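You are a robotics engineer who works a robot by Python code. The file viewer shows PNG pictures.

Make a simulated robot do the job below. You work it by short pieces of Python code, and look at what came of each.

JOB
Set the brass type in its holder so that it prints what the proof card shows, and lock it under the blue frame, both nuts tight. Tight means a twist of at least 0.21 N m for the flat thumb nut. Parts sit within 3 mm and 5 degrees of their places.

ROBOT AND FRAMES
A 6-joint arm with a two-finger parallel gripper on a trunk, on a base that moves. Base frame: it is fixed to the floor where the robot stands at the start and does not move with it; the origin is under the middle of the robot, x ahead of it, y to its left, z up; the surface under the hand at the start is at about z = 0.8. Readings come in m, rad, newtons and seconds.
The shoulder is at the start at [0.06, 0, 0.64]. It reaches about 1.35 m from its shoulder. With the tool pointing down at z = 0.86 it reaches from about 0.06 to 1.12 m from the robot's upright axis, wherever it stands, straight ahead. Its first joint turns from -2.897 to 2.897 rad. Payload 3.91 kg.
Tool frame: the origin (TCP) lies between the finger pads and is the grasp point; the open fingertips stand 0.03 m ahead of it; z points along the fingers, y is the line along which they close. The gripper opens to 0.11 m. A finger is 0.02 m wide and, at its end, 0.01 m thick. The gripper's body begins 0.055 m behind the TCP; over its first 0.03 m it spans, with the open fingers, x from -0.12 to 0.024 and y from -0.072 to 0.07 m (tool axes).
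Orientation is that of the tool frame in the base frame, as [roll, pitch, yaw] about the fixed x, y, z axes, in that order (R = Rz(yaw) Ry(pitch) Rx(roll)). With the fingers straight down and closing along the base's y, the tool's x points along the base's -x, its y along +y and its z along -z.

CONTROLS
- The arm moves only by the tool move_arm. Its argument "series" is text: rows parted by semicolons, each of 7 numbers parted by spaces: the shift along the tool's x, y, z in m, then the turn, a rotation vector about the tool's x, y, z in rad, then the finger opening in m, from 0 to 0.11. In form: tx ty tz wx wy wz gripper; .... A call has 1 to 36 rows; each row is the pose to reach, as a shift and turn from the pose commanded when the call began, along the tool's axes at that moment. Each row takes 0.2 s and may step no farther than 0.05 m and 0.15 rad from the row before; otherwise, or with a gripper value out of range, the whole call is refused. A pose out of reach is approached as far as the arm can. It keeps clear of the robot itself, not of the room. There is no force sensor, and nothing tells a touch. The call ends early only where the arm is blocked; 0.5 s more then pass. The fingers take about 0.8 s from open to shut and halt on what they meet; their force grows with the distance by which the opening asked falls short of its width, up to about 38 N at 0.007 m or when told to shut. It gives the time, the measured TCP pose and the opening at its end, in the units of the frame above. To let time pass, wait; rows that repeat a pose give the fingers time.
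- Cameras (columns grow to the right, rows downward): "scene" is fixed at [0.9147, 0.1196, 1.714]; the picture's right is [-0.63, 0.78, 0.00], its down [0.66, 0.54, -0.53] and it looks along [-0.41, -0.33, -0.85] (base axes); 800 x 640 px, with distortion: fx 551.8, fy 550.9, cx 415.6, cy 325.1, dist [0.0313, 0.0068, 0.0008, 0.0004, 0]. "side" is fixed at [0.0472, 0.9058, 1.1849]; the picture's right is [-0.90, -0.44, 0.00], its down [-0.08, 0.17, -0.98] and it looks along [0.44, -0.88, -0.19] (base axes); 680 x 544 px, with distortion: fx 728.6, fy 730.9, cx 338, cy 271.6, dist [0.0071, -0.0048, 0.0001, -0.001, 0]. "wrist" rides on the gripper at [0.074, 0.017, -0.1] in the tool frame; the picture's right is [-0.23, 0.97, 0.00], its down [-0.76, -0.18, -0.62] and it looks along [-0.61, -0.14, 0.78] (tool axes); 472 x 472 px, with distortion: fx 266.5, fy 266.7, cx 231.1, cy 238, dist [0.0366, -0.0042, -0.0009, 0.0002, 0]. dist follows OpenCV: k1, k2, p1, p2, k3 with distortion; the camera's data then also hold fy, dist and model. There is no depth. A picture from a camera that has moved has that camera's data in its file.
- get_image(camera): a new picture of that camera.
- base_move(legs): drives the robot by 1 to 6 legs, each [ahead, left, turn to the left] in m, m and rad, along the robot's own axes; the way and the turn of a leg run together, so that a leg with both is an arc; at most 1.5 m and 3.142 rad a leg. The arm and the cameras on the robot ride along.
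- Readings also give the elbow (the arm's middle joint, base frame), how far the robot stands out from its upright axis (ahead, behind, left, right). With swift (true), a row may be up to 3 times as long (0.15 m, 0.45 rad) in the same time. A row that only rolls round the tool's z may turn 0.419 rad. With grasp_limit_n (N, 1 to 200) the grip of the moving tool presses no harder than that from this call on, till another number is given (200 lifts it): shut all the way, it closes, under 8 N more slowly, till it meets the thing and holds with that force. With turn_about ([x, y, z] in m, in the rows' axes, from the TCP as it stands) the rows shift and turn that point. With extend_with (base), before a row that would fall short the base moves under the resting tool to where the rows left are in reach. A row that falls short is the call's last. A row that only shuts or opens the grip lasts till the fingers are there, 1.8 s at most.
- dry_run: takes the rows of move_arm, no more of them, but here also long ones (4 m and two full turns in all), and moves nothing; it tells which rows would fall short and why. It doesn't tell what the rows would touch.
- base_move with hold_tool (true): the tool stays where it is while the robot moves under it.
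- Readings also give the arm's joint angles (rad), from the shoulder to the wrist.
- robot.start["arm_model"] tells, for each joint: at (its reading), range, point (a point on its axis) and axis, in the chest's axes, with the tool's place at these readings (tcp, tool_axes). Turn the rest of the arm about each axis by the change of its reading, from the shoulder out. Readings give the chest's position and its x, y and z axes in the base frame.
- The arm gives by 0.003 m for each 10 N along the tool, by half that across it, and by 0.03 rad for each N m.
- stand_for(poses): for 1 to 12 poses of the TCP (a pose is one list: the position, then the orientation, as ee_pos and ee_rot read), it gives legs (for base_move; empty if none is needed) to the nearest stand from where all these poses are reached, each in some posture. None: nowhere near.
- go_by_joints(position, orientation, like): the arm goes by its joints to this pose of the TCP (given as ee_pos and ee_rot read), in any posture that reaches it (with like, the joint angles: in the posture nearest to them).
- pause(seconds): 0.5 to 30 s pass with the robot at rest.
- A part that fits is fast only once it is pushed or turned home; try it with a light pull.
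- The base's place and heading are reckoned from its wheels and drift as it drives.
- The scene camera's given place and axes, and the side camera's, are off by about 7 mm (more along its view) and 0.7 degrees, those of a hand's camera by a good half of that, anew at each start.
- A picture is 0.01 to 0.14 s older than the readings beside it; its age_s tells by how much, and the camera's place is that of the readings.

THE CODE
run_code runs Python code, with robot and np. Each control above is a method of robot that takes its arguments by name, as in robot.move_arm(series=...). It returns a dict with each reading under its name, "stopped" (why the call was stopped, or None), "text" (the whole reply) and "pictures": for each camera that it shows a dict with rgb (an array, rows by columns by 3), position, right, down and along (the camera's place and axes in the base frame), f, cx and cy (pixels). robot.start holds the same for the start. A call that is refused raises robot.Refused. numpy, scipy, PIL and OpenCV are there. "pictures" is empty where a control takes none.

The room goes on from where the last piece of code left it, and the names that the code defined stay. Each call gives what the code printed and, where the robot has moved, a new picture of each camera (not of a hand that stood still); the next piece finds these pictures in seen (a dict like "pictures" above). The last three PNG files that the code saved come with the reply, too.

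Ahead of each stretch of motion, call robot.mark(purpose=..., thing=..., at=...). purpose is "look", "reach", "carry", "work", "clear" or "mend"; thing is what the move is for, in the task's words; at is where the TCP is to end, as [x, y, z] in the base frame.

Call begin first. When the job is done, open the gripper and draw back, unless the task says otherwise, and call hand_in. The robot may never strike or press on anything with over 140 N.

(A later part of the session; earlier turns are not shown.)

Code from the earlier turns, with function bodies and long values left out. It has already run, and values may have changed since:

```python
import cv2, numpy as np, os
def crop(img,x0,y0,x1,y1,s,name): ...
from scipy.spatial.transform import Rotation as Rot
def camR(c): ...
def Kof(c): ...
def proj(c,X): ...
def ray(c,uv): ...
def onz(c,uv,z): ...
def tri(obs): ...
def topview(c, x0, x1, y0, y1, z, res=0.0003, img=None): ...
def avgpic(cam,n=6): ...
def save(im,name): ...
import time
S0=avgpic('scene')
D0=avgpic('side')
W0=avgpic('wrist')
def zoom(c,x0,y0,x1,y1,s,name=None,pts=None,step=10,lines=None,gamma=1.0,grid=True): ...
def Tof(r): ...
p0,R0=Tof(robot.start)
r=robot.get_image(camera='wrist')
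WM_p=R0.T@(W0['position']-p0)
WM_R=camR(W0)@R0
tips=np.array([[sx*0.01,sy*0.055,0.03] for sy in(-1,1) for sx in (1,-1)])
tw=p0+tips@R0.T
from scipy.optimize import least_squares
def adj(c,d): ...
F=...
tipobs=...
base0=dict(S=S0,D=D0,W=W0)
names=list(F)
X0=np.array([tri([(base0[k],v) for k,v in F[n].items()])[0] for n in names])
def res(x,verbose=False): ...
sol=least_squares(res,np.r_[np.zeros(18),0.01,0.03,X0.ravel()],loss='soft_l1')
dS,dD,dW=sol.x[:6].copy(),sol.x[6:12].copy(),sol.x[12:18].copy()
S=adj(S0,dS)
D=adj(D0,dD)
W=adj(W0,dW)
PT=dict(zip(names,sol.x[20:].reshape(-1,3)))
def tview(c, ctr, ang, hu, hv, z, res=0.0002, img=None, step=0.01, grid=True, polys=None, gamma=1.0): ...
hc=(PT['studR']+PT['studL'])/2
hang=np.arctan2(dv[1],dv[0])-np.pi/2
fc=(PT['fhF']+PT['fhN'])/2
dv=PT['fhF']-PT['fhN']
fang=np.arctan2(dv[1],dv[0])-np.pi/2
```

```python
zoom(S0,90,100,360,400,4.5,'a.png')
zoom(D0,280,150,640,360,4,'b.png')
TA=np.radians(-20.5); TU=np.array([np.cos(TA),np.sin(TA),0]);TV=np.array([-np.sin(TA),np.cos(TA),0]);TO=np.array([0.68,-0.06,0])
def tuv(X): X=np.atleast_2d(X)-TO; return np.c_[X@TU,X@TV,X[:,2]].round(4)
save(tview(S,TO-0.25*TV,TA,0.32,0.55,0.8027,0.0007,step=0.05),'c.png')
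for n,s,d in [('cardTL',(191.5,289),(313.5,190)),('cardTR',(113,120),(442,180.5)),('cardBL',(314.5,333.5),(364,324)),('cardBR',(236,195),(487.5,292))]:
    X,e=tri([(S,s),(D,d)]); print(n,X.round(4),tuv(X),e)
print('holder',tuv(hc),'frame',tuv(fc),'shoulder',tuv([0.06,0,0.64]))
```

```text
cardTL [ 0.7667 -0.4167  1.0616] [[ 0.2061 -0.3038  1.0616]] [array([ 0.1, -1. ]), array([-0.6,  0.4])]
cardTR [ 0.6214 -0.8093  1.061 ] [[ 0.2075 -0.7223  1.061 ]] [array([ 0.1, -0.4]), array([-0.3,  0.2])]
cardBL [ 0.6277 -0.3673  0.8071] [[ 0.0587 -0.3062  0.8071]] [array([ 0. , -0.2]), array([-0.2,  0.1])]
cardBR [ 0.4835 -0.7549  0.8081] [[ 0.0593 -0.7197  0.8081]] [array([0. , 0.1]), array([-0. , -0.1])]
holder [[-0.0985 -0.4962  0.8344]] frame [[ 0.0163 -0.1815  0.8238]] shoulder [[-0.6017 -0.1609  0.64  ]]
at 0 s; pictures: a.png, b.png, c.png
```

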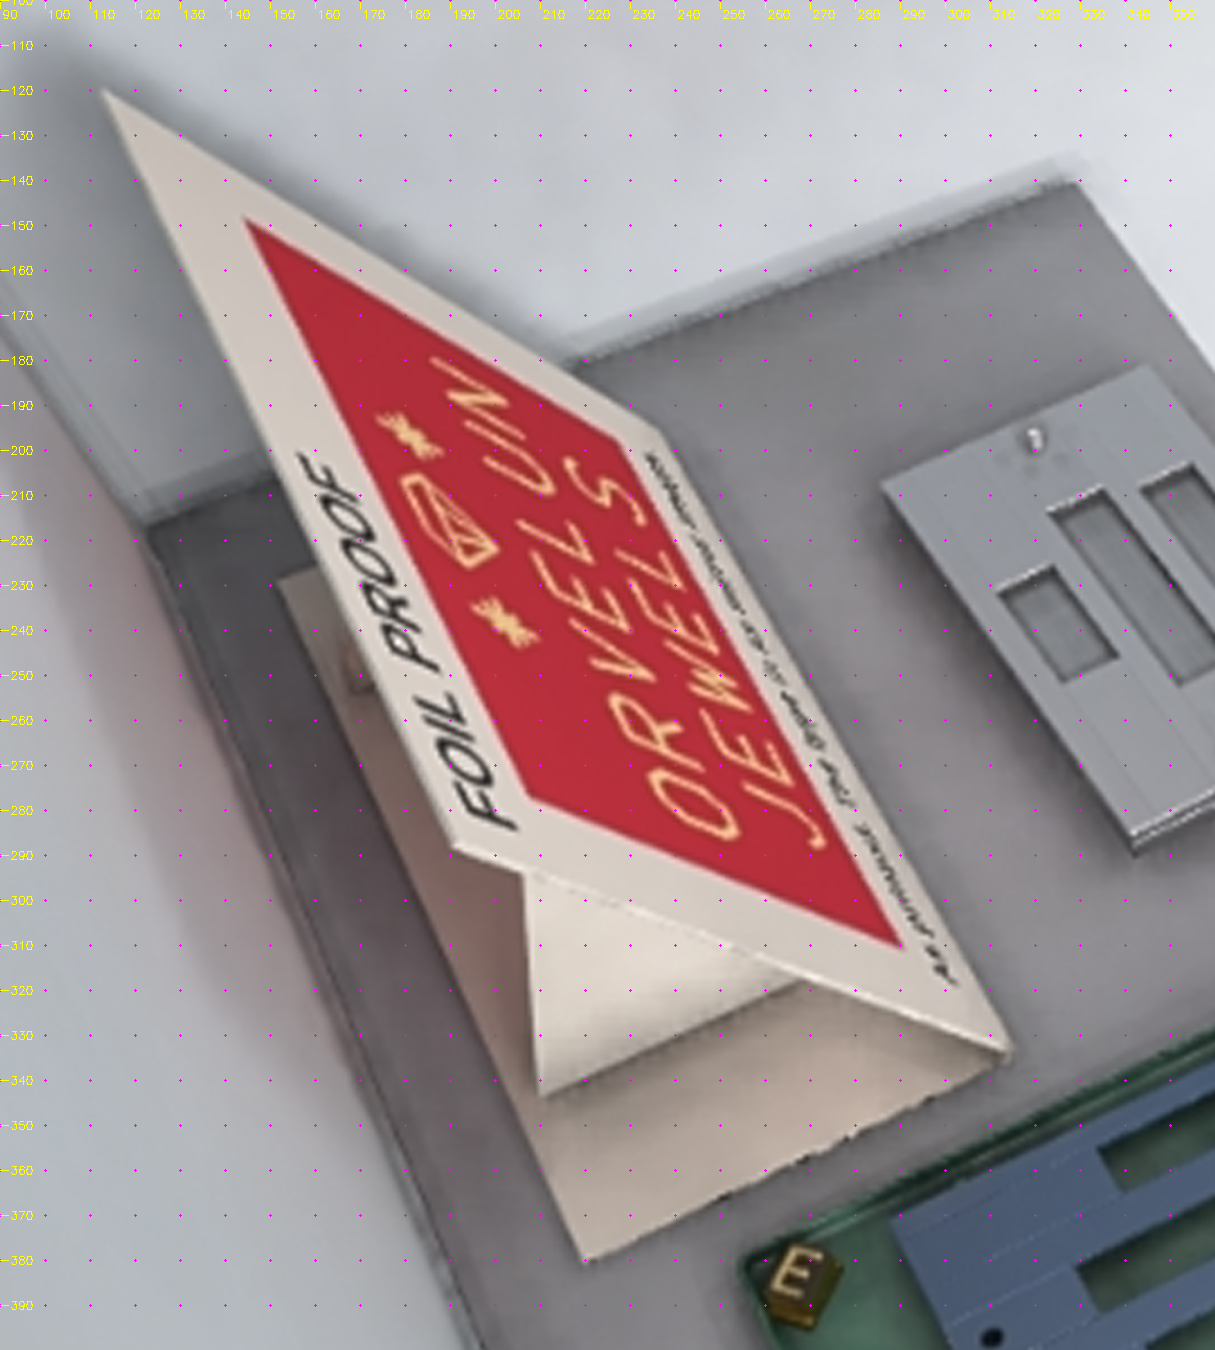

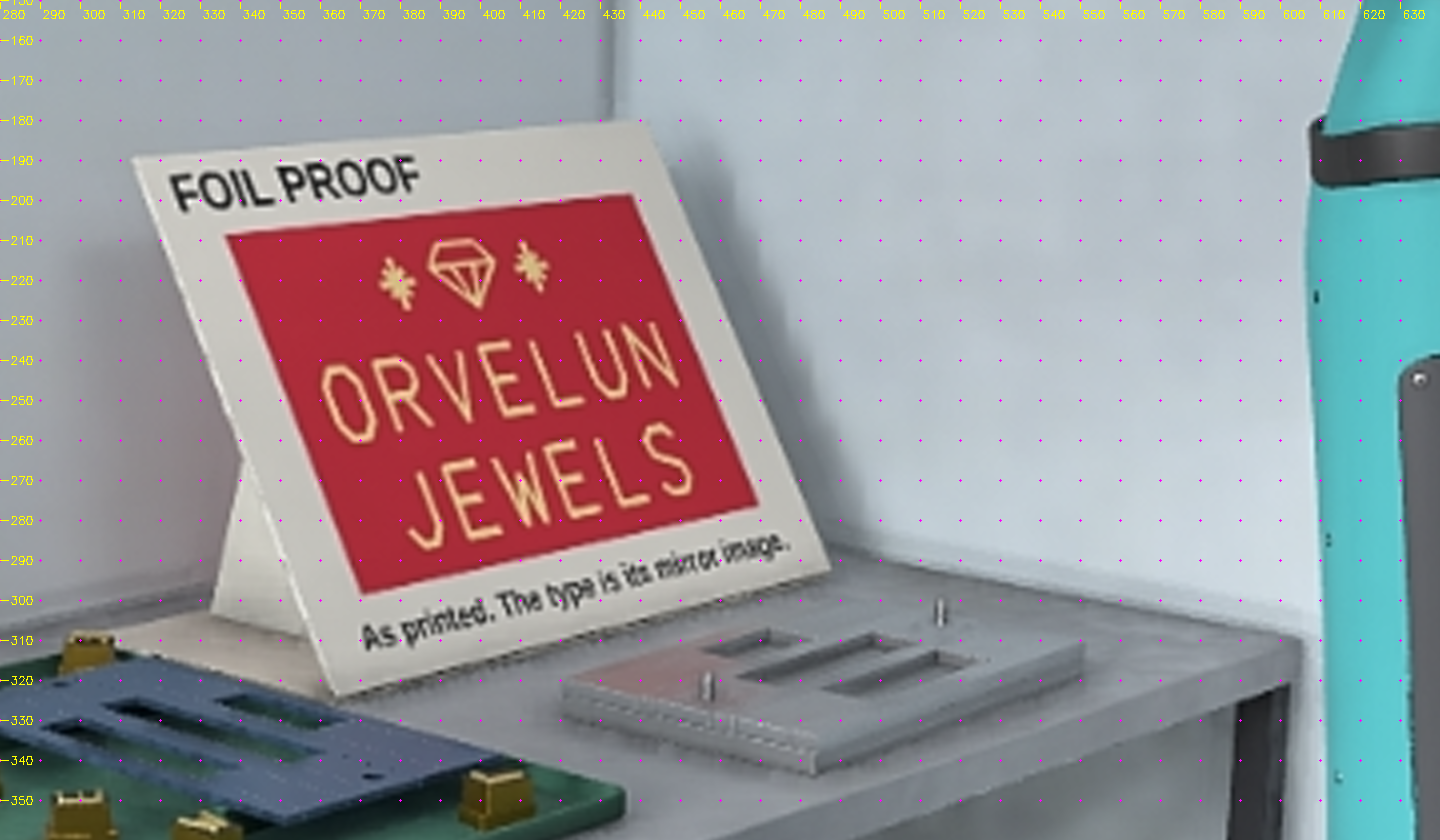

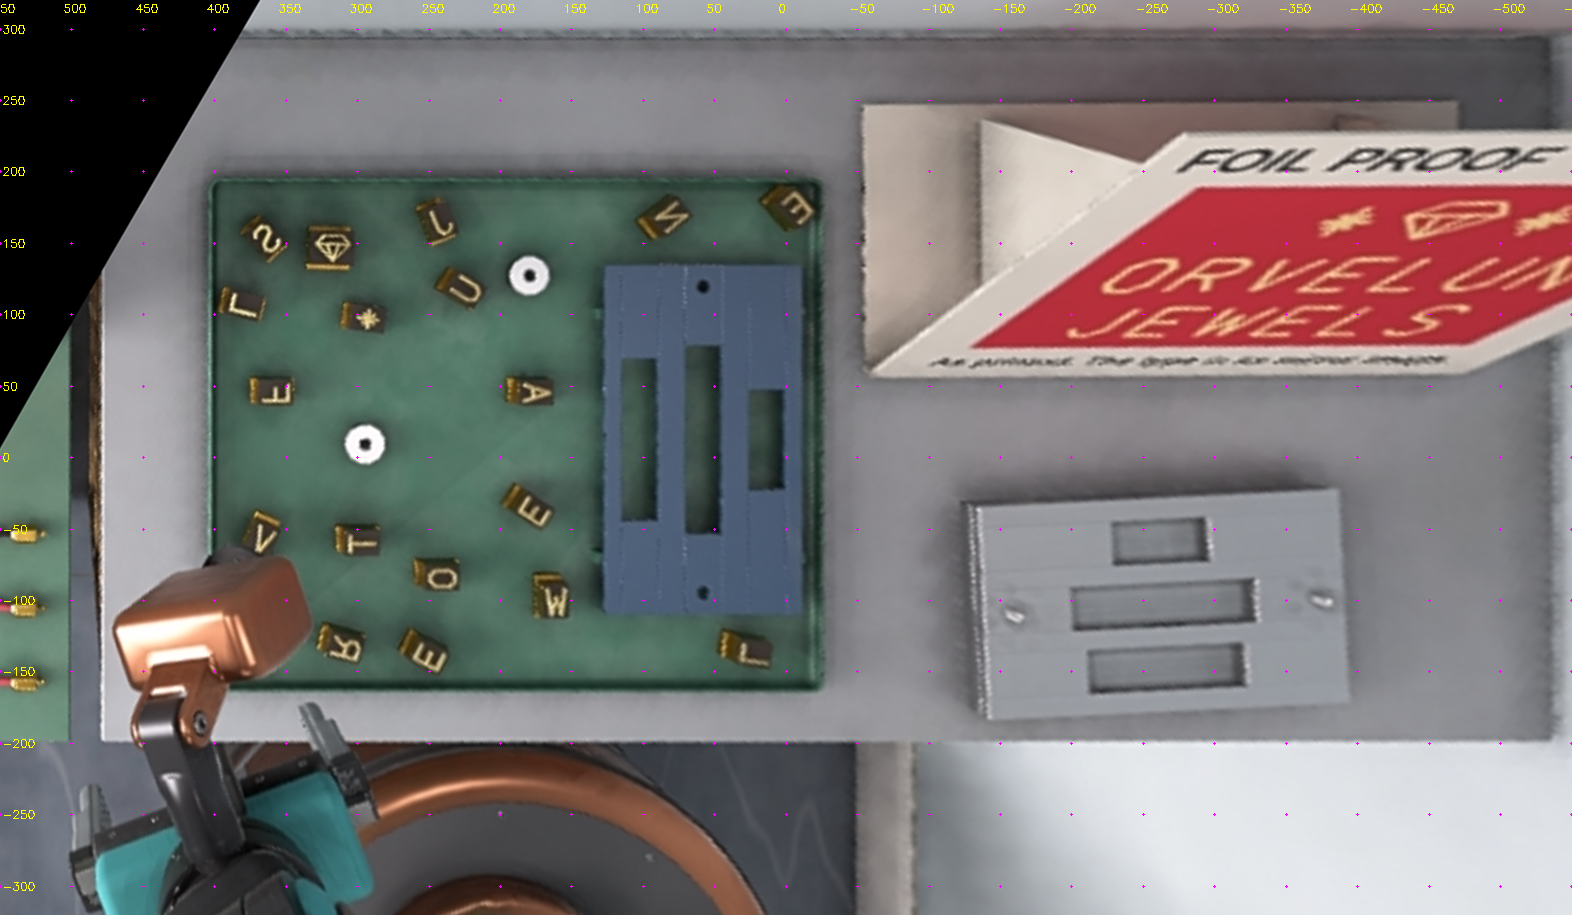

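```python
q=np.float32([(336.3,208.6),(438,198.3),(469.8,276.3),(370.2,298.8)])
Hm=cv2.getPerspectiveTransform(q,np.float32([(0,0),(1320,0),(1320,800),(0,800)]))
save(cv2.warpPerspective(D0['rgb'],Hm,(1320,800),flags=cv2.INTER_CUBIC),'a.png')
ZT=0.8273
def fromt(u,v,z=0): return TO+u*TU+v*TV+np.array([0,0,z])
# table u, v (mm), glyph-up angle in table frame (deg)
T0={'S':(153,117,48),'D':(149,72,0),'J':(165,-1,22),'N':(168,-158,-52),'Ec':(174,-243,50),'Ll':(108,133,-100),'s1':(99,48,-97),'U':(119,-18,60),
'F':(48,110,-90),'A':(48,-67,-90),'Em':(-33,-65,-122),'V':(-52,120,-25),'T':(-54,52,90),'O':(-78,-2,-90),'W':(-94,-79,0),'R':(-126,63,-105),'En':(-132,7,-120),'Lr':(-130,-214,-100),'s2':(-113,127,-45)}
def mosaic(L,n):
    while len(L)%n: L.append(np.zeros_like(L[0]))
    return np.vstack([np.hstack(L[i:i+n]) for i in range(0,len(L),n)])
for cam,nm in((S,'b.png'),(W,'c.png')):
    L=[]
    for k,(u,v,a) in T0.items():
        o=tview(cam,fromt(u/1e3,v/1e3),TA+np.radians(a),0.022,0.022,ZT,0.00015,step=0.005,grid=False)
        cv2.putText(o,k,(5,20),0,0.7,(255,255,255),2); cv2.drawMarker(o,(147,147),(255,0,0),cv2.MARKER_CROSS,12,1); L.append(o)
    save(mosaic(L,5),nm)
```

```text
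at 0 s; pictures: a.png, b.png, c.png
```

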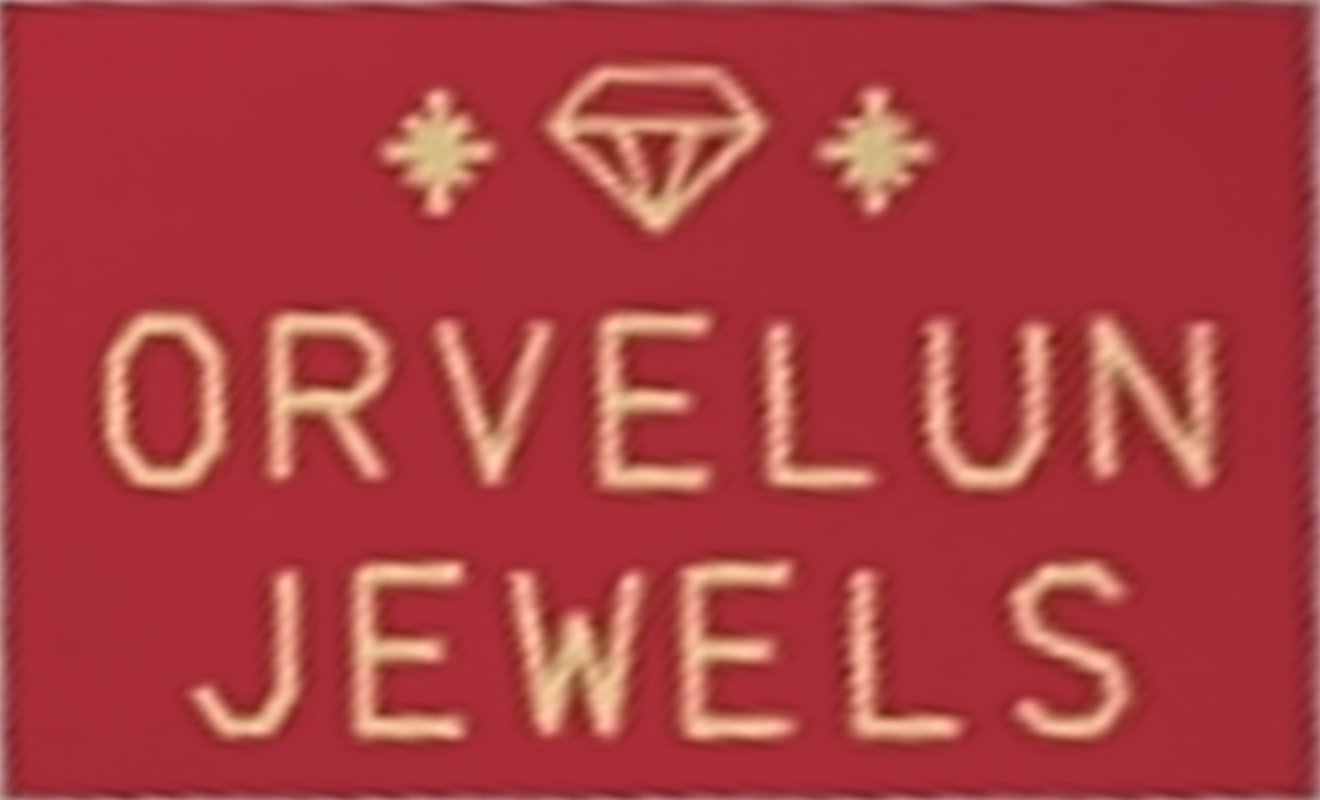

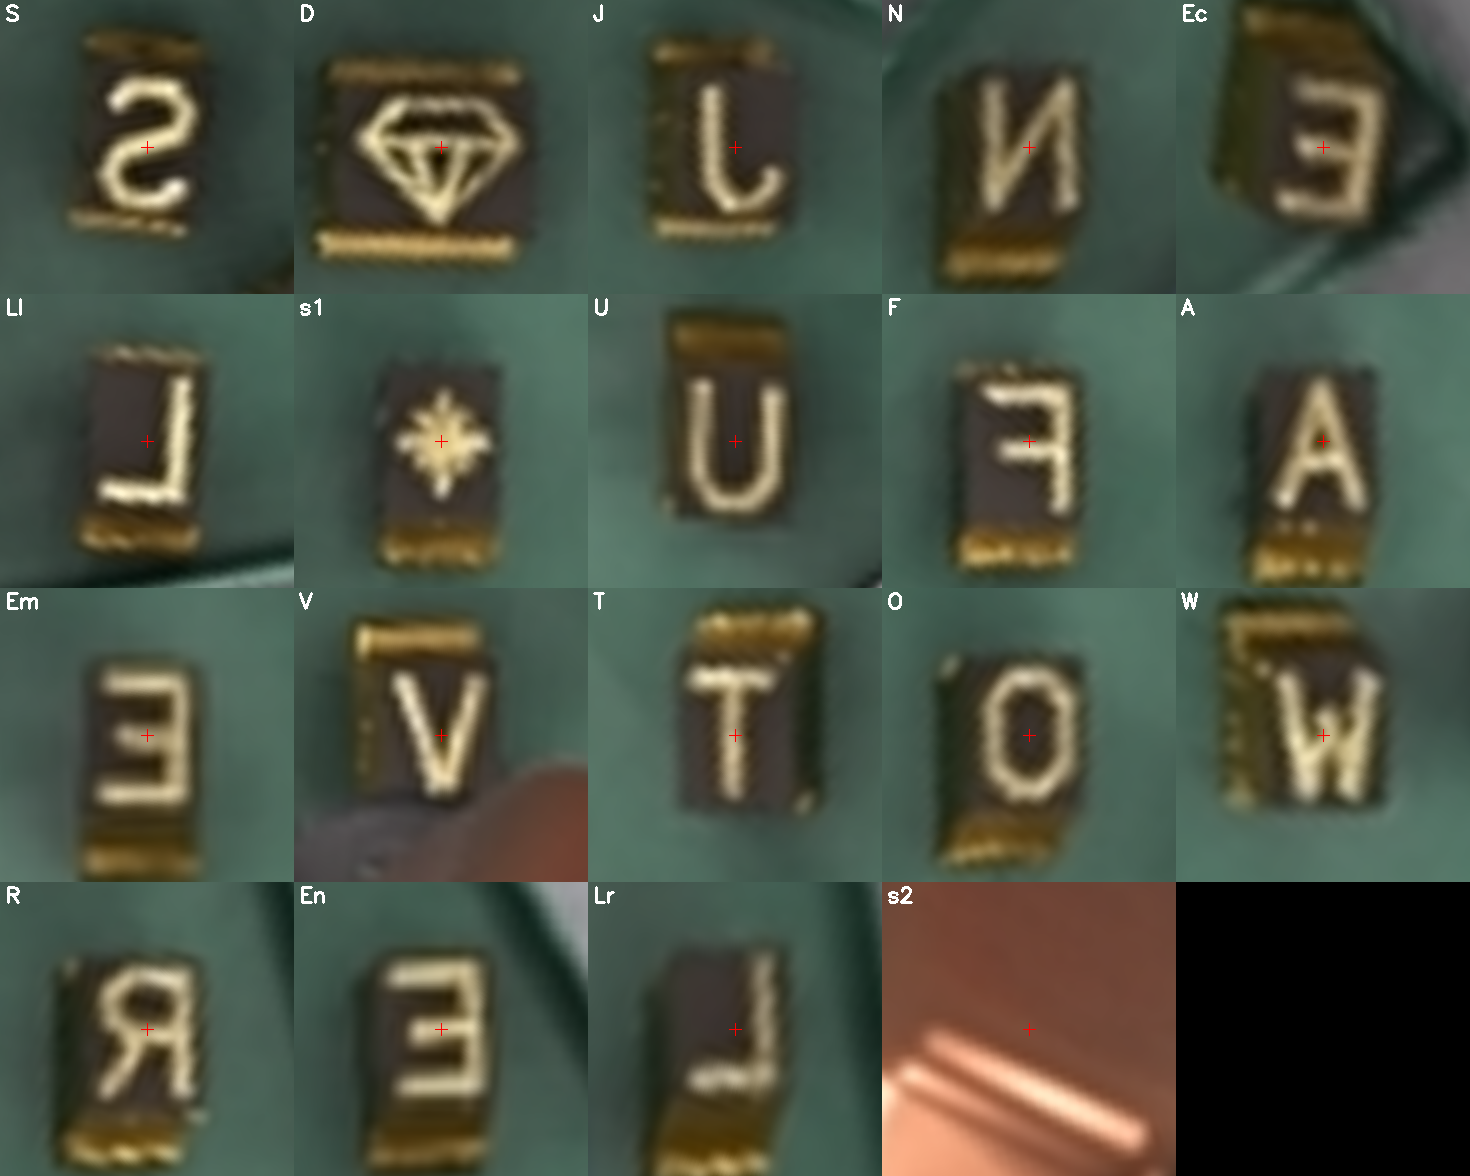

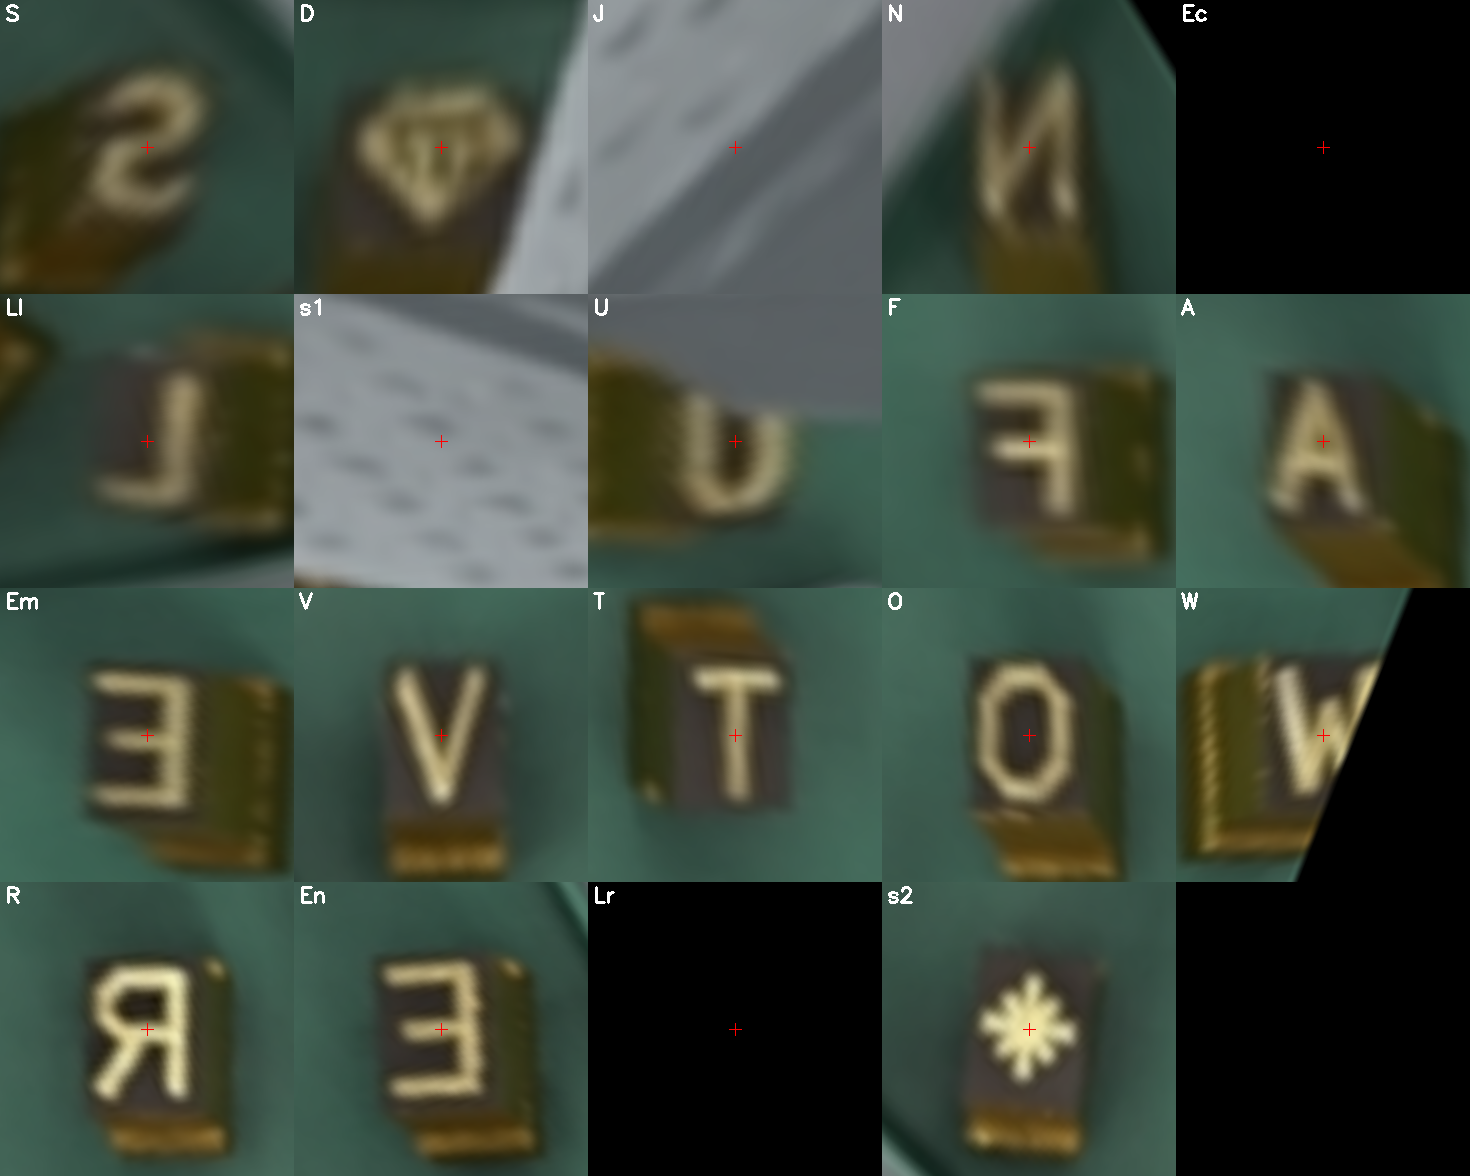

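```python
from scipy.ndimage import gaussian_filter
G={'O':[[(1,0),(3,0),(4,1.3),(4,4.7),(3,6),(1,6),(0,4.7),(0,1.3),(1,0)]],
'R':[[(0,0),(0,6),(3,6),(4,5),(4,4),(3,3),(0,3)],[(2,3),(4,0)]],
'V':[[(0,6),(2,0),(4,6)]],'E':[[(4,6),(0,6),(0,0),(4,0)],[(0,3),(3,3)]],
'F':[[(4,6),(0,6),(0,0)],[(0,3),(3,3)]],'T':[[(0,6),(4,6)],[(2,6),(2,0)]],'A':[[(0,0),(2,6),(4,0)],[(0.7,2),(3.3,2)]],
'L':[[(0,6),(0,0),(4,0)]],'U':[[(0,6),(0,1.3),(1,0),(3,0),(4,1.3),(4,6)]],'N':[[(0,0),(0,6),(4,0),(4,6)]],
'J':[[(3.5,6),(3.5,1.3),(2.5,0),(1,0),(0,1.4)]],'W':[[(-0.2,6),(0.9,0),(2,4),(3.1,0),(4.2,6)]],
'S':[[(4,5),(3,6),(1,6),(0,5),(0,4),(4,2),(4,1),(3,0),(1,0),(0,1)]],
's':[[(2,0.7),(2,5.3)],[(0,3),(4,3)],[(0.8,1.8),(3.2,4.2)],[(0.8,4.2),(3.2,1.8)]],
'D':[[(-1.8,3.9),(0,6),(4,6),(5.8,3.9),(2,-0.3),(-1.8,3.9),(5.8,3.9)],[(0.8,3.9),(2,-0.3),(3.2,3.9)]]}
GU=0.0029
def segs(k):
    # local coords: b along glyph-up, l to the viewer's left (mirrored type: printed right = viewer's left)
    o=[]
    for pl in G[k[0]]:
        p=(np.array(pl,float)-[2,3])*GU
        p=p[:,::-1]
        o+=[(p[i],p[i+1]) for i in range(len(p)-1)]
    return np.array(o)
def sdist(P,sg):
    a=sg[:,0];d=sg[:,1]-a
    w=P[:,None,:]-a[None]; t=np.clip((w*d).sum(2)/(d*d).sum(1),0,1)
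    return np.sqrt(((w-t[:,:,None]*d)**2).sum(2)).min(1)
def halfw(k): return 0.015 if k[0]=='D' else 0.0088
def loc2w(x,y,a,z,P):
    P=np.atleast_2d(P); c,s=np.cos(a),np.sin(a)
    return np.c_[x+c*P[:,0]-s*P[:,1],y+s*P[:,0]+c*P[:,1],z+(P[:,2] if P.shape[1]>2 else np.zeros(len(P)))]
def fitglyph(c,k,x,y,a,z,search=0.003,scale=False,hb=0.0115,fixang=False,ch=0):
    sg=segs(k); hw=halfw(k)
    cor=proj(c,loc2w(x,y,a,z,np.array([[sb*(0.014+search),sl*(hw+0.003+search)] for sb in(-1,1) for sl in(-1,1)])))
    H_,W_=c['rgb'].shape[:2]
    x0,y0=np.maximum(np.floor(cor.min(0)).astype(int)-2,0); x1,y1=np.minimum(np.ceil(cor.max(0)).astype(int)+3,[W_,H_])
    if x1-x0<5 or y1-y0<5: return None
    ss=2 if (x1-x0)<50 else 1
    gx=(np.arange((x1-x0)*ss)+0.5)/ss-0.5+x0; gy=(np.arange((y1-y0)*ss)+0.5)/ss-0.5+y0
    XX,YY=np.meshgrid(gx,gy); Pw=onz(c,np.c_[XX.ravel(),YY.ravel()],z)[:,:2]
    rgb=c['rgb'][y0:y1,x0:x1].astype(float); I=(rgb[:,:,0]+rgb[:,:,1])/2
    sh=XX.shape; pix=np.linalg.norm(Pw[1]-Pw[0])
    def down(m): return m.reshape(sh[0]//ss,ss,sh[1]//ss,ss).mean((1,3))
    def local(p):
        cc,s=np.cos(p[2]),np.sin(p[2]); q=Pw-p[:2]
        return np.c_[q@[cc,s],q@[-s,cc]]
    def model(p,sc=1,w=0.0024,sig=0.7):
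        d=sdist(local(p)/sc,sg)*sc
        return down(gaussian_filter(np.clip((w/2-d)/pix+0.5,0,1).reshape(sh),sig*ss))
    def region(p):
        L=local(p); return down(((abs(L[:,0])<hb)&(abs(L[:,1])<hw)).reshape(sh).astype(float))>0.6
    def ncc(p):
        m=region(p); 
        if m.sum()<20: return -1
        return np.corrcoef(model(p)[m],I[m])[0,1]
    p=np.array([x,y,a],float)
    if search>0:
        st=np.arange(-search,search+1e-9,0.001)
        best=max(((ncc(p+[dx,dy,0]),dx,dy) for dx in st for dy in st)); p=p+[best[1],best[2],0]
    q=np.array([0,0,0,1,2.4,0.7])
    for it in range(2):
        m=region(p+q[:3]*[1e-3,1e-3,0.05])
        def rs(q):
            M=model(p+q[:3]*[1e-3,1e-3,0.05],q[3],q[4]*1e-3,abs(q[5]))[m]
            A=np.c_[np.ones(len(M)),M]; co=np.linalg.lstsq(A,I[m],rcond=None)[0]
            return np.r_[(A@co-I[m])/10,(q[3]-1)*(0.1 if scale else 1000),(q[4]-2.4)*3,(q[5]-0.7)*5,q[2]*(1000 if fixang else 0)]
        q=least_squares(rs,q,diff_step=None,x_scale=[1,1,1,.1,1,1],jac=lambda q:np.array([(rs(q+e)-rs(q-e))/0.04/s for e,s in zip(np.diag([.02,.02,.02,.002,.02,.02]),[1,1,1,.1,1,1])]).T,max_nfev=15).x
    p=p+q[:3]*[1e-3,1e-3,0.05]
    return dict(x=p[0],y=p[1],a=p[2],z=z,sc=q[3],w=q[4],sig=q[5],ncc=ncc(p))
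def glines(c,k,x,y,a,z): return [proj(c,loc2w(x,y,a,z,s)) for s in segs(k)]
TP={}
t=time.time()
for k,(u,v,a) in T0.items():
    X=fromt(u/1e3,v/1e3)
    for nm,cam in (('S',S),('W',W)):
        if nm=='S' and k=='s2': continue
        if nm=='W' and k not in('s2','R','En','O','T','V','Em','A','F'): continue
        f=fitglyph(cam,k,X[0],X[1],TA+np.radians(a),ZT,search=0.002,scale=True)
        print(k,nm,'%.4f %.4f %.1f sc %.3f w %.2f sig %.2f ncc %.2f'%(f['x'],f['y'],np.degrees(f['a']),f['sc'],f['w'],f['sig'],f['ncc']))
        TP[k]=f
print(time.time()-t)
```

```text
S S 0.8648 -0.0038 23.3 sc 0.964 w 1.50 sig 0.66 ncc 0.93
D S 0.8431 -0.0438 -22.0 sc 0.986 w 1.75 sig 0.36 ncc 0.87
J S 0.8340 -0.1192 1.6 sc 0.936 w 2.42 sig 0.30 ncc 0.89
N S 0.7821 -0.2673 -72.0 sc 0.950 w 2.63 sig 0.30 ncc 0.93
Ec S 0.7578 -0.3491 20.0 sc 0.970 w 2.29 sig 0.47 ncc 0.93
Ll S 0.8281 0.0262 -123.5 sc 0.923 w 2.43 sig 0.36 ncc 0.89
s1 S 0.7893 -0.0493 -118.5 sc 0.973 w 2.31 sig 0.39 ncc 0.96
U S 0.7845 -0.1191 37.0 sc 0.939 w 2.48 sig 0.33 ncc 0.90
F S 0.7645 0.0273 -111.3 sc 0.960 w 1.94 sig 0.46 ncc 0.94
F W 0.7648 0.0269 -111.2 sc 0.975 w 2.50 sig 0.66 ncc 0.97
A S 0.7020 -0.1392 -110.4 sc 0.930 w 2.65 sig 0.31 ncc 0.94
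A W 0.7029 -0.1393 -109.5 sc 0.901 w 3.19 sig 0.64 ncc 0.95
Em S 0.6271 -0.1096 -144.6 sc 0.958 w 2.22 sig 0.42 ncc 0.93
Em W 0.6277 -0.1097 -144.9 sc 0.965 w 2.67 sig 0.69 ncc 0.94
V S 0.6732 0.0707 -45.1 sc 0.949 w 2.03 sig 0.46 ncc 0.94
V W 0.6733 0.0708 -45.0 sc 0.946 w 2.75 sig 0.55 ncc 0.96
T S 0.6473 0.0081 69.6 sc 0.946 w 2.00 sig 0.47 ncc 0.93
T W 0.6479 0.0077 69.3 sc 0.957 w 2.13 sig 0.73 ncc 0.97
O S 0.6060 -0.0349 -111.5 sc 0.941 w 2.10 sig 0.44 ncc 0.90
O W 0.6068 -0.0351 -109.9 sc 0.946 w 2.58 sig 0.70 ncc 0.91
W S 0.5640 -0.1018 -19.5 sc 0.978 w 2.39 sig 0.35 ncc 0.93
R S 0.5846 0.0436 -126.3 sc 0.960 w 2.36 sig 0.39 ncc 0.94
R W 0.5852 0.0431 -125.2 sc 0.946 w 2.75 sig 0.62 ncc 0.95
En S 0.5593 -0.0078 -136.9 sc 0.961 w 2.44 sig 0.41 ncc 0.94
En W 0.5598 -0.0083 -137.1 sc 0.970 w 2.39 sig 0.82 ncc 0.97
Lr S 0.4837 -0.2161 -118.5 sc 0.939 w 2.63 sig 0.32 ncc 0.89
s2 W 0.6189 0.0984 -72.9 sc 1.002 w 2.47 sig 0.63 ncc 0.99
18.93802571296692
at 0 s; pictures: none, as the robot has not moved
```

```python
GU=0.00277
G['s']=[[(2,0.6),(2,5.4)],[(-0.1,3),(4.1,3)],[(0.75,1.75),(3.25,4.25)],[(0.75,4.25),(3.25,1.75)]]
def boxl(c,x,y,a,z0,z1,hb,hl):
    q=np.array([[hb,hl],[hb,-hl],[-hb,-hl],[-hb,hl],[hb,hl]])
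    A=proj(c,loc2w(x,y,a,z0,q));B=proj(c,loc2w(x,y,a,z1,q))
    return [A,B]+[np.array([A[i],B[i]]) for i in range(4)]
DIM=dict(fb=0.014,bb=0.0115,hl=0.0087,fh=0.006,H=0.0215,rel=0.0015)
def tlines(c,k,x,y,a,z=ZT):
    hl=DIM['hl'] if k[0]!='D' else DIM['hl']+0.006
    z0=z-DIM['H']
    return boxl(c,x,y,a,z0,z0+DIM['fh'],DIM['fb'],hl)+boxl(c,x,y,a,z0+DIM['fh'],z-DIM['rel'],DIM['bb'],hl)
def tzoom(c,k,f,half=20,s=12,lines=True):
    u=proj(c,[f['x'],f['y'],f['z']-0.01])[0]
    return zoom(c,u[0]-half,u[1]-half,u[0]+half,u[1]+half,s,lines=tlines(c,k,f['x'],f['y'],f['a'],f['z']) if lines else None,grid=False,gamma=0.75)
L=[tzoom(D,k,TP[k],15,16,l)[:479,:479] for l in (0,1) for k in ('En','V','s2')]+[tzoom(D,k,TP[k],15,16,l)[:479,:479] for l in (0,1) for k in ('R','Em','U')]
save(mosaic(L,3),'a.png')
L=[tzoom(W,k,TP[k],24,10,l)[:479,:479] for l in (0,1) for k in ('En','R','s2')]
save(mosaic(L,3),'b.png')
```

```text
at 0 s; pictures: a.png, b.png
```

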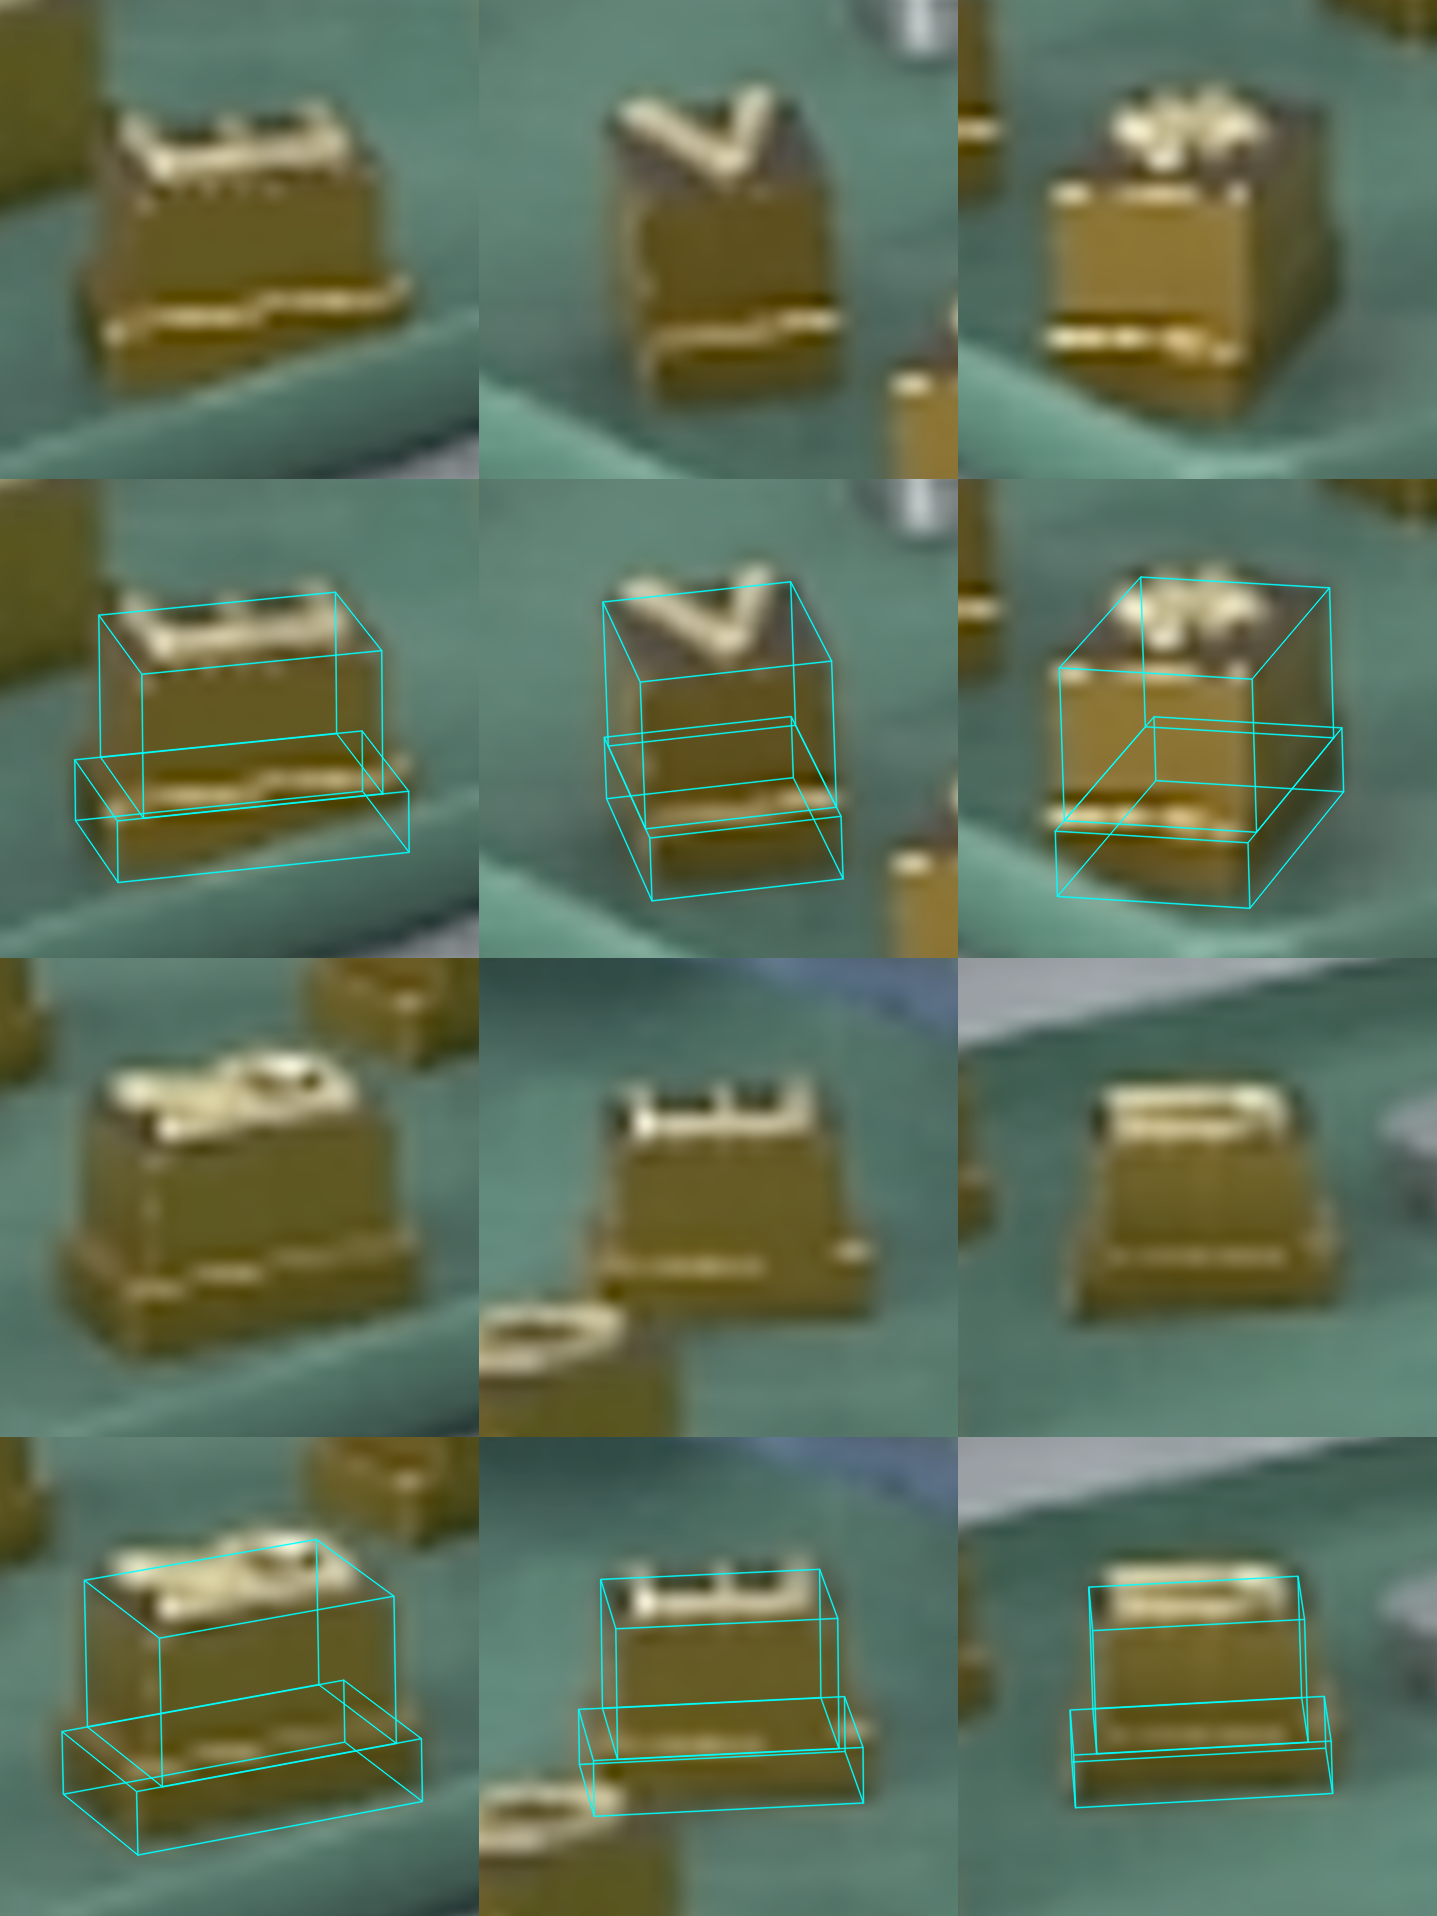

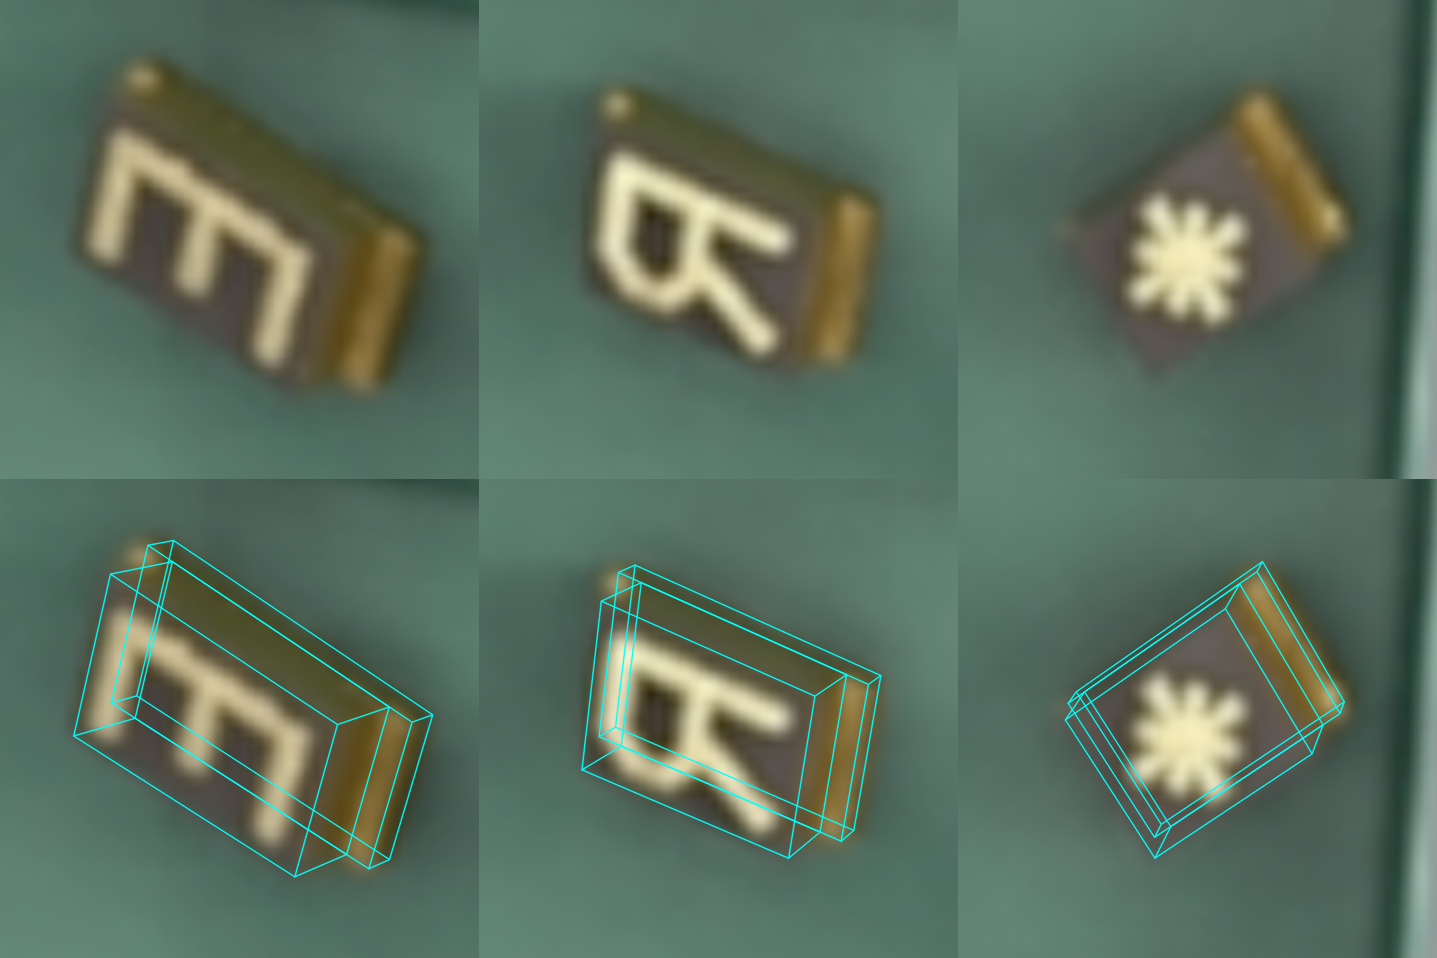

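```python
DIM.update(fb=0.0145,bb=0.012,hl=0.00885,fh=0.007,H=0.0207)
RD=np.diag([-1.,1,-1])
def Rtool(psi,tilt=0,roll=0): return Rot.from_euler('z',psi).as_matrix()@RD@Rot.from_euler('y',tilt).as_matrix()@Rot.from_euler('x',roll).as_matrix()
# state: x y z psi tilt roll width
CMD=np.array([0.6352,0.1514,1.0676,0,0,0,0.11])
LOG=[]
def rowsfor(states,frm=None):
    c=CMD if frm is None else frm
    Rc=Rtool(*c[3:6]); out=[]
    for s in states:
        t=Rc.T@(s[:3]-c[:3]); w=Rot.from_matrix(Rc.T@Rtool(*s[3:6])).as_rotvec()
        out.append(' '.join('%.6f'%v for v in (*t,*w,min(max(s[6],0),0.11))))
    return '; '.join(out)
def run(states,tag='',**kw):
    global CMD,LAST
    states=[np.array(s,float) for s in states]
    assert len(states)<=36,len(states)
    r=robot.move_arm(series=rowsfor(states),**kw); LAST=r
    CMD=states[-1].copy()
    p,R=Tof(r); e=Rot.from_matrix(R@Rtool(*CMD[3:6]).T).as_rotvec()
    LOG.append(dict(tag=tag,cmd=CMD.copy(),r=r))
    print('%s t=%.1f n=%d err mm'%(tag,r['time_s'],len(states)),((p-CMD[:3])*1e3).round(1),'mrad',(e*1e3).round(1),'w',r['width'],'q7 %.2f'%r['joint angles'][6],'STOPPED: '+str(r['stopped']) if r['stopped'] else '')
    if r['stopped']: print(r['text']); raise RuntimeError('stopped')
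    return r
def plan(wps,vmax=0.045,wmax=0.14,smooth=0.03,v0=0.012,v1=0.008,acc=0.014,frm=None):
    P=np.array([CMD if frm is None else frm]+[np.array(w,float) for w in wps])
    def dl(A): d=np.diff(A,axis=0); return np.maximum(np.linalg.norm(d[:,:3],axis=1),np.linalg.norm(d[:,3:6],axis=1)*vmax/wmax)+1e-9
    s=np.r_[0,np.cumsum(dl(P))]; ss=np.linspace(0,s[-1],600)
    Q=np.array([np.interp(ss,s,P[:,j]) for j in range(7)]).T
    n=int(min(smooth/s[-1]*600,250))
    if n>1 and len(P)>2:
        ext=np.vstack([2*Q[0]-Q[n:0:-1],Q,2*Q[-1]-Q[-2:-n-2:-1]]); k=np.hanning(2*n+1);k/=k.sum()
        Q=np.array([np.convolve(ext[:,j],k,'valid') for j in range(7)]).T
    s=np.r_[0,np.cumsum(dl(Q))]; Ltot=s[-1]
    N=1
    while True:
        st=np.minimum(np.minimum(v0+acc*np.arange(N),v1+acc*np.arange(N)[::-1]),vmax)
        if st.sum()>=Ltot: break
        N+=1
    si=np.cumsum(st)*Ltot/st.sum()
    out=np.array([np.interp(si,s,Q[:,j]) for j in range(7)]).T; out[-1]=P[-1]
    return list(out)
def near(a,ref): return a+2*np.pi*np.round((ref-a)/(2*np.pi))
XOFF=0.0035; ZG=ZT+0.0195; ZH=ZT+0.043; WOPEN=0.038
def grasp_state(f,psi,z,w,xoff=XOFF):
    R=Rtool(psi); p=np.array([f['x'],f['y'],z])-R[:,0]*xoff
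    return np.r_[p,psi,0,0,w]
f=TP['s2']; psi=near(f['a']+np.pi/2,0); print(np.degrees(psi))
h=grasp_state(f,psi,ZH,WOPEN); a=h.copy(); a[2]+=0.06; a[6]=0.045
st=plan([a,h]); print(len(st)); print(robot.dry_run(series=rowsfor(st))['text'])
robot.mark(purpose='reach',thing='brass type: star',at=list(grasp_state(f,psi,ZG,WOPEN)[:3]))
r=run(st,'hover s2'); print(r['text'])
```

```text
17.099718692813074
8
every row is in reach
hover s2 t=2.7 n=8 err mm [-0.8  0.2  2.3] mrad [-1.5  2.7  2.1] w 0.0379 q7 -0.12 
time_s: 2.7
ee_pos: [0.6214, 0.0996, 0.8726]
ee_rot: [-3.141, -0.003, -2.841]
width: 0.0379
joint angles: [-0.178, -0.01, 0.0, 1.95, -0.003, 1.203, -0.12]
elbow: [0.0995, 0.0064, 1.2338]
joints allow a turn about the tool's z of: [3.142, -2.793]
robot x, y, heading: [-0.0013, -0.0048, 0.001]
stands out: [0.76, 0.305, 0.305, 0.305]
chest position: [0.0623, 0.0004, 0.6381]
chest axes: [[1.0, 0.0, -0.0028], [0.0, 1.0, -0.0003], [0.0028, 0.0003, 1.0]]
at 3 s; pictures: scene, wrist, side
```

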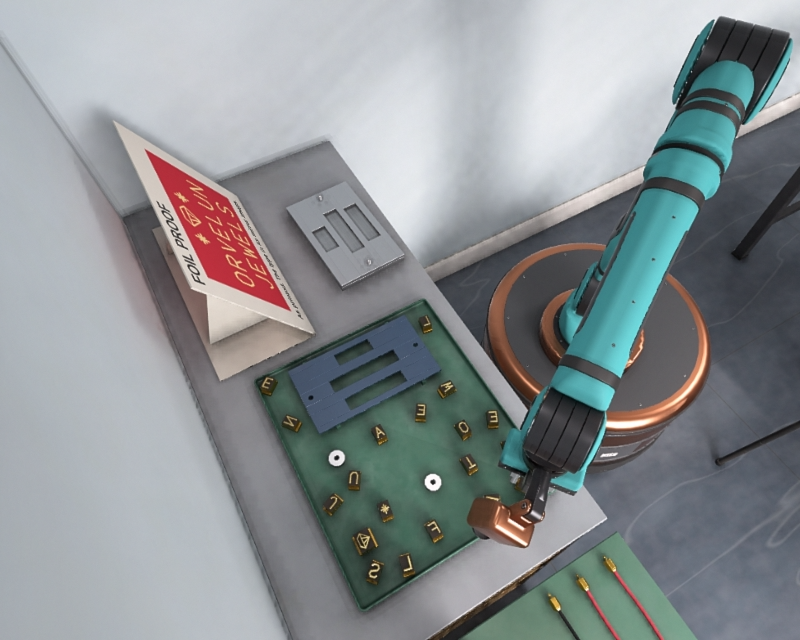

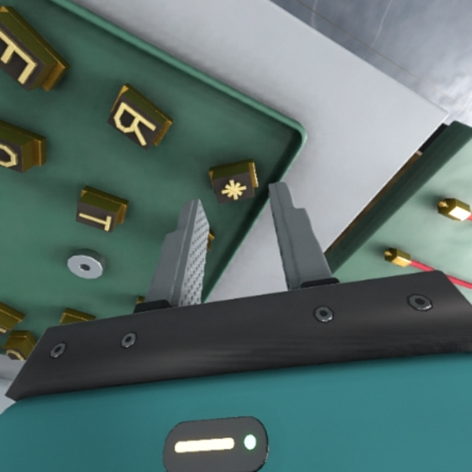

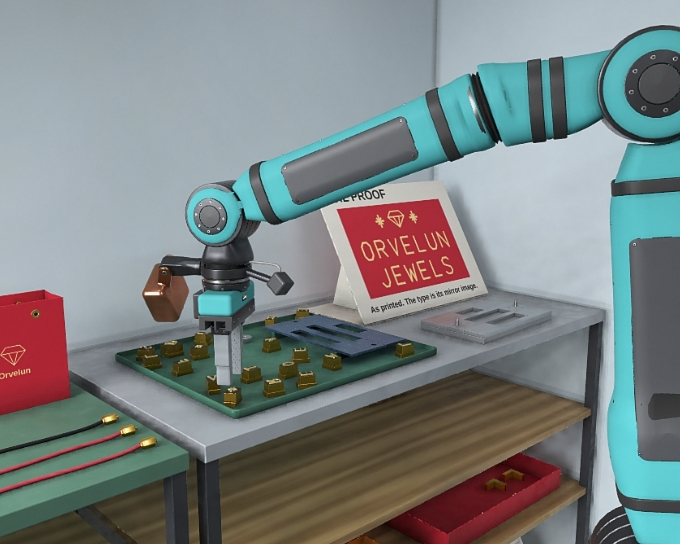

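```python
W1=avgpic('wrist',4); D1=avgpic('side',4); S1=avgpic('scene',4)
p1,R1=Tof(LAST)
print('mount by reading',R1.T@(W1['position']-p1),'\n',camR(W1)@R1)
print('mount by cmd',Rtool(*CMD[3:6]).T@(W1['position']-CMD[:3]),'\n',camR(W1)@Rtool(*CMD[3:6]))
print(LAST['pictures'].keys(), LAST['pictures']['wrist']['position'],W1['position'],seen['wrist']['position'])
# true mount from first fit (tool frame)
Mp=R0.T@(W['position']-p0); MR=camR(W)@R0
print(Mp,MR)
def wcam(pic,p,R):
    o=dict(pic); o['position']=p+R@Mp; o['right'],o['down'],o['along']=MR@R.T; return o
c=wcam(W1,p1,R1)
for k in ('s2','R','T'):
    f=TP[k]; g=fitglyph(c,k,f['x'],f['y'],f['a'],ZT,scale=True)
    print(k,'d mm',round((g['x']-f['x'])*1e3,2),round((g['y']-f['y'])*1e3,2),'da',round(np.degrees(g['a']-f['a']),2),g['sc'],g['ncc'],g['w'],g['sig'])
def tipsw(p,R,w): return p+np.array([[sx*0.01,sy*w/2,0.03] for sy in(-1,1) for sx in (1,-1)])@R.T
g=fitglyph(c,'s2',TP['s2']['x'],TP['s2']['y'],TP['s2']['a'],ZT)
zoom(c,160,140,330,300,8,'a.png',pts=proj(c,tipsw(p1,R1,0.038)),lines=tlines(c,'s2',g['x'],g['y'],g['a']))
Dn=adj(D1,dD)
zoom(Dn,195,330,275,420,12,'b.png',pts=proj(Dn,tipsw(p1,R1,0.038)))
zoom(c,60,60,280,240,6,'c.png',gamma=0.7)
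```

```text
mount by reading [ 0.07326036  0.01753337 -0.09909107] 
 [[-0.22655109  0.97399683  0.00114311]
 [-0.76173513 -0.17645706 -0.62328354]
 [-0.60693425 -0.14214039  0.7819671 ]]
mount by cmd [ 0.07375876  0.01782816 -0.1016    ] 
 [[-0.22445394  0.97447996  0.0024    ]
 [-0.76397803 -0.17444835 -0.6211    ]
 [-0.60489055 -0.14130588  0.7837    ]]
Traceback (most recent call last):
  File "code14", line 6, in <module>
    print(LAST['pictures'].keys(), LAST['pictures']['wrist']['position'],W1['position'],seen['wrist']['position'])
                                   ~~~~~~~~~~~~~~~~^^^^^^^^^
KeyError: 'wrist'
at 3 s; pictures: none, as the robot has not moved
```

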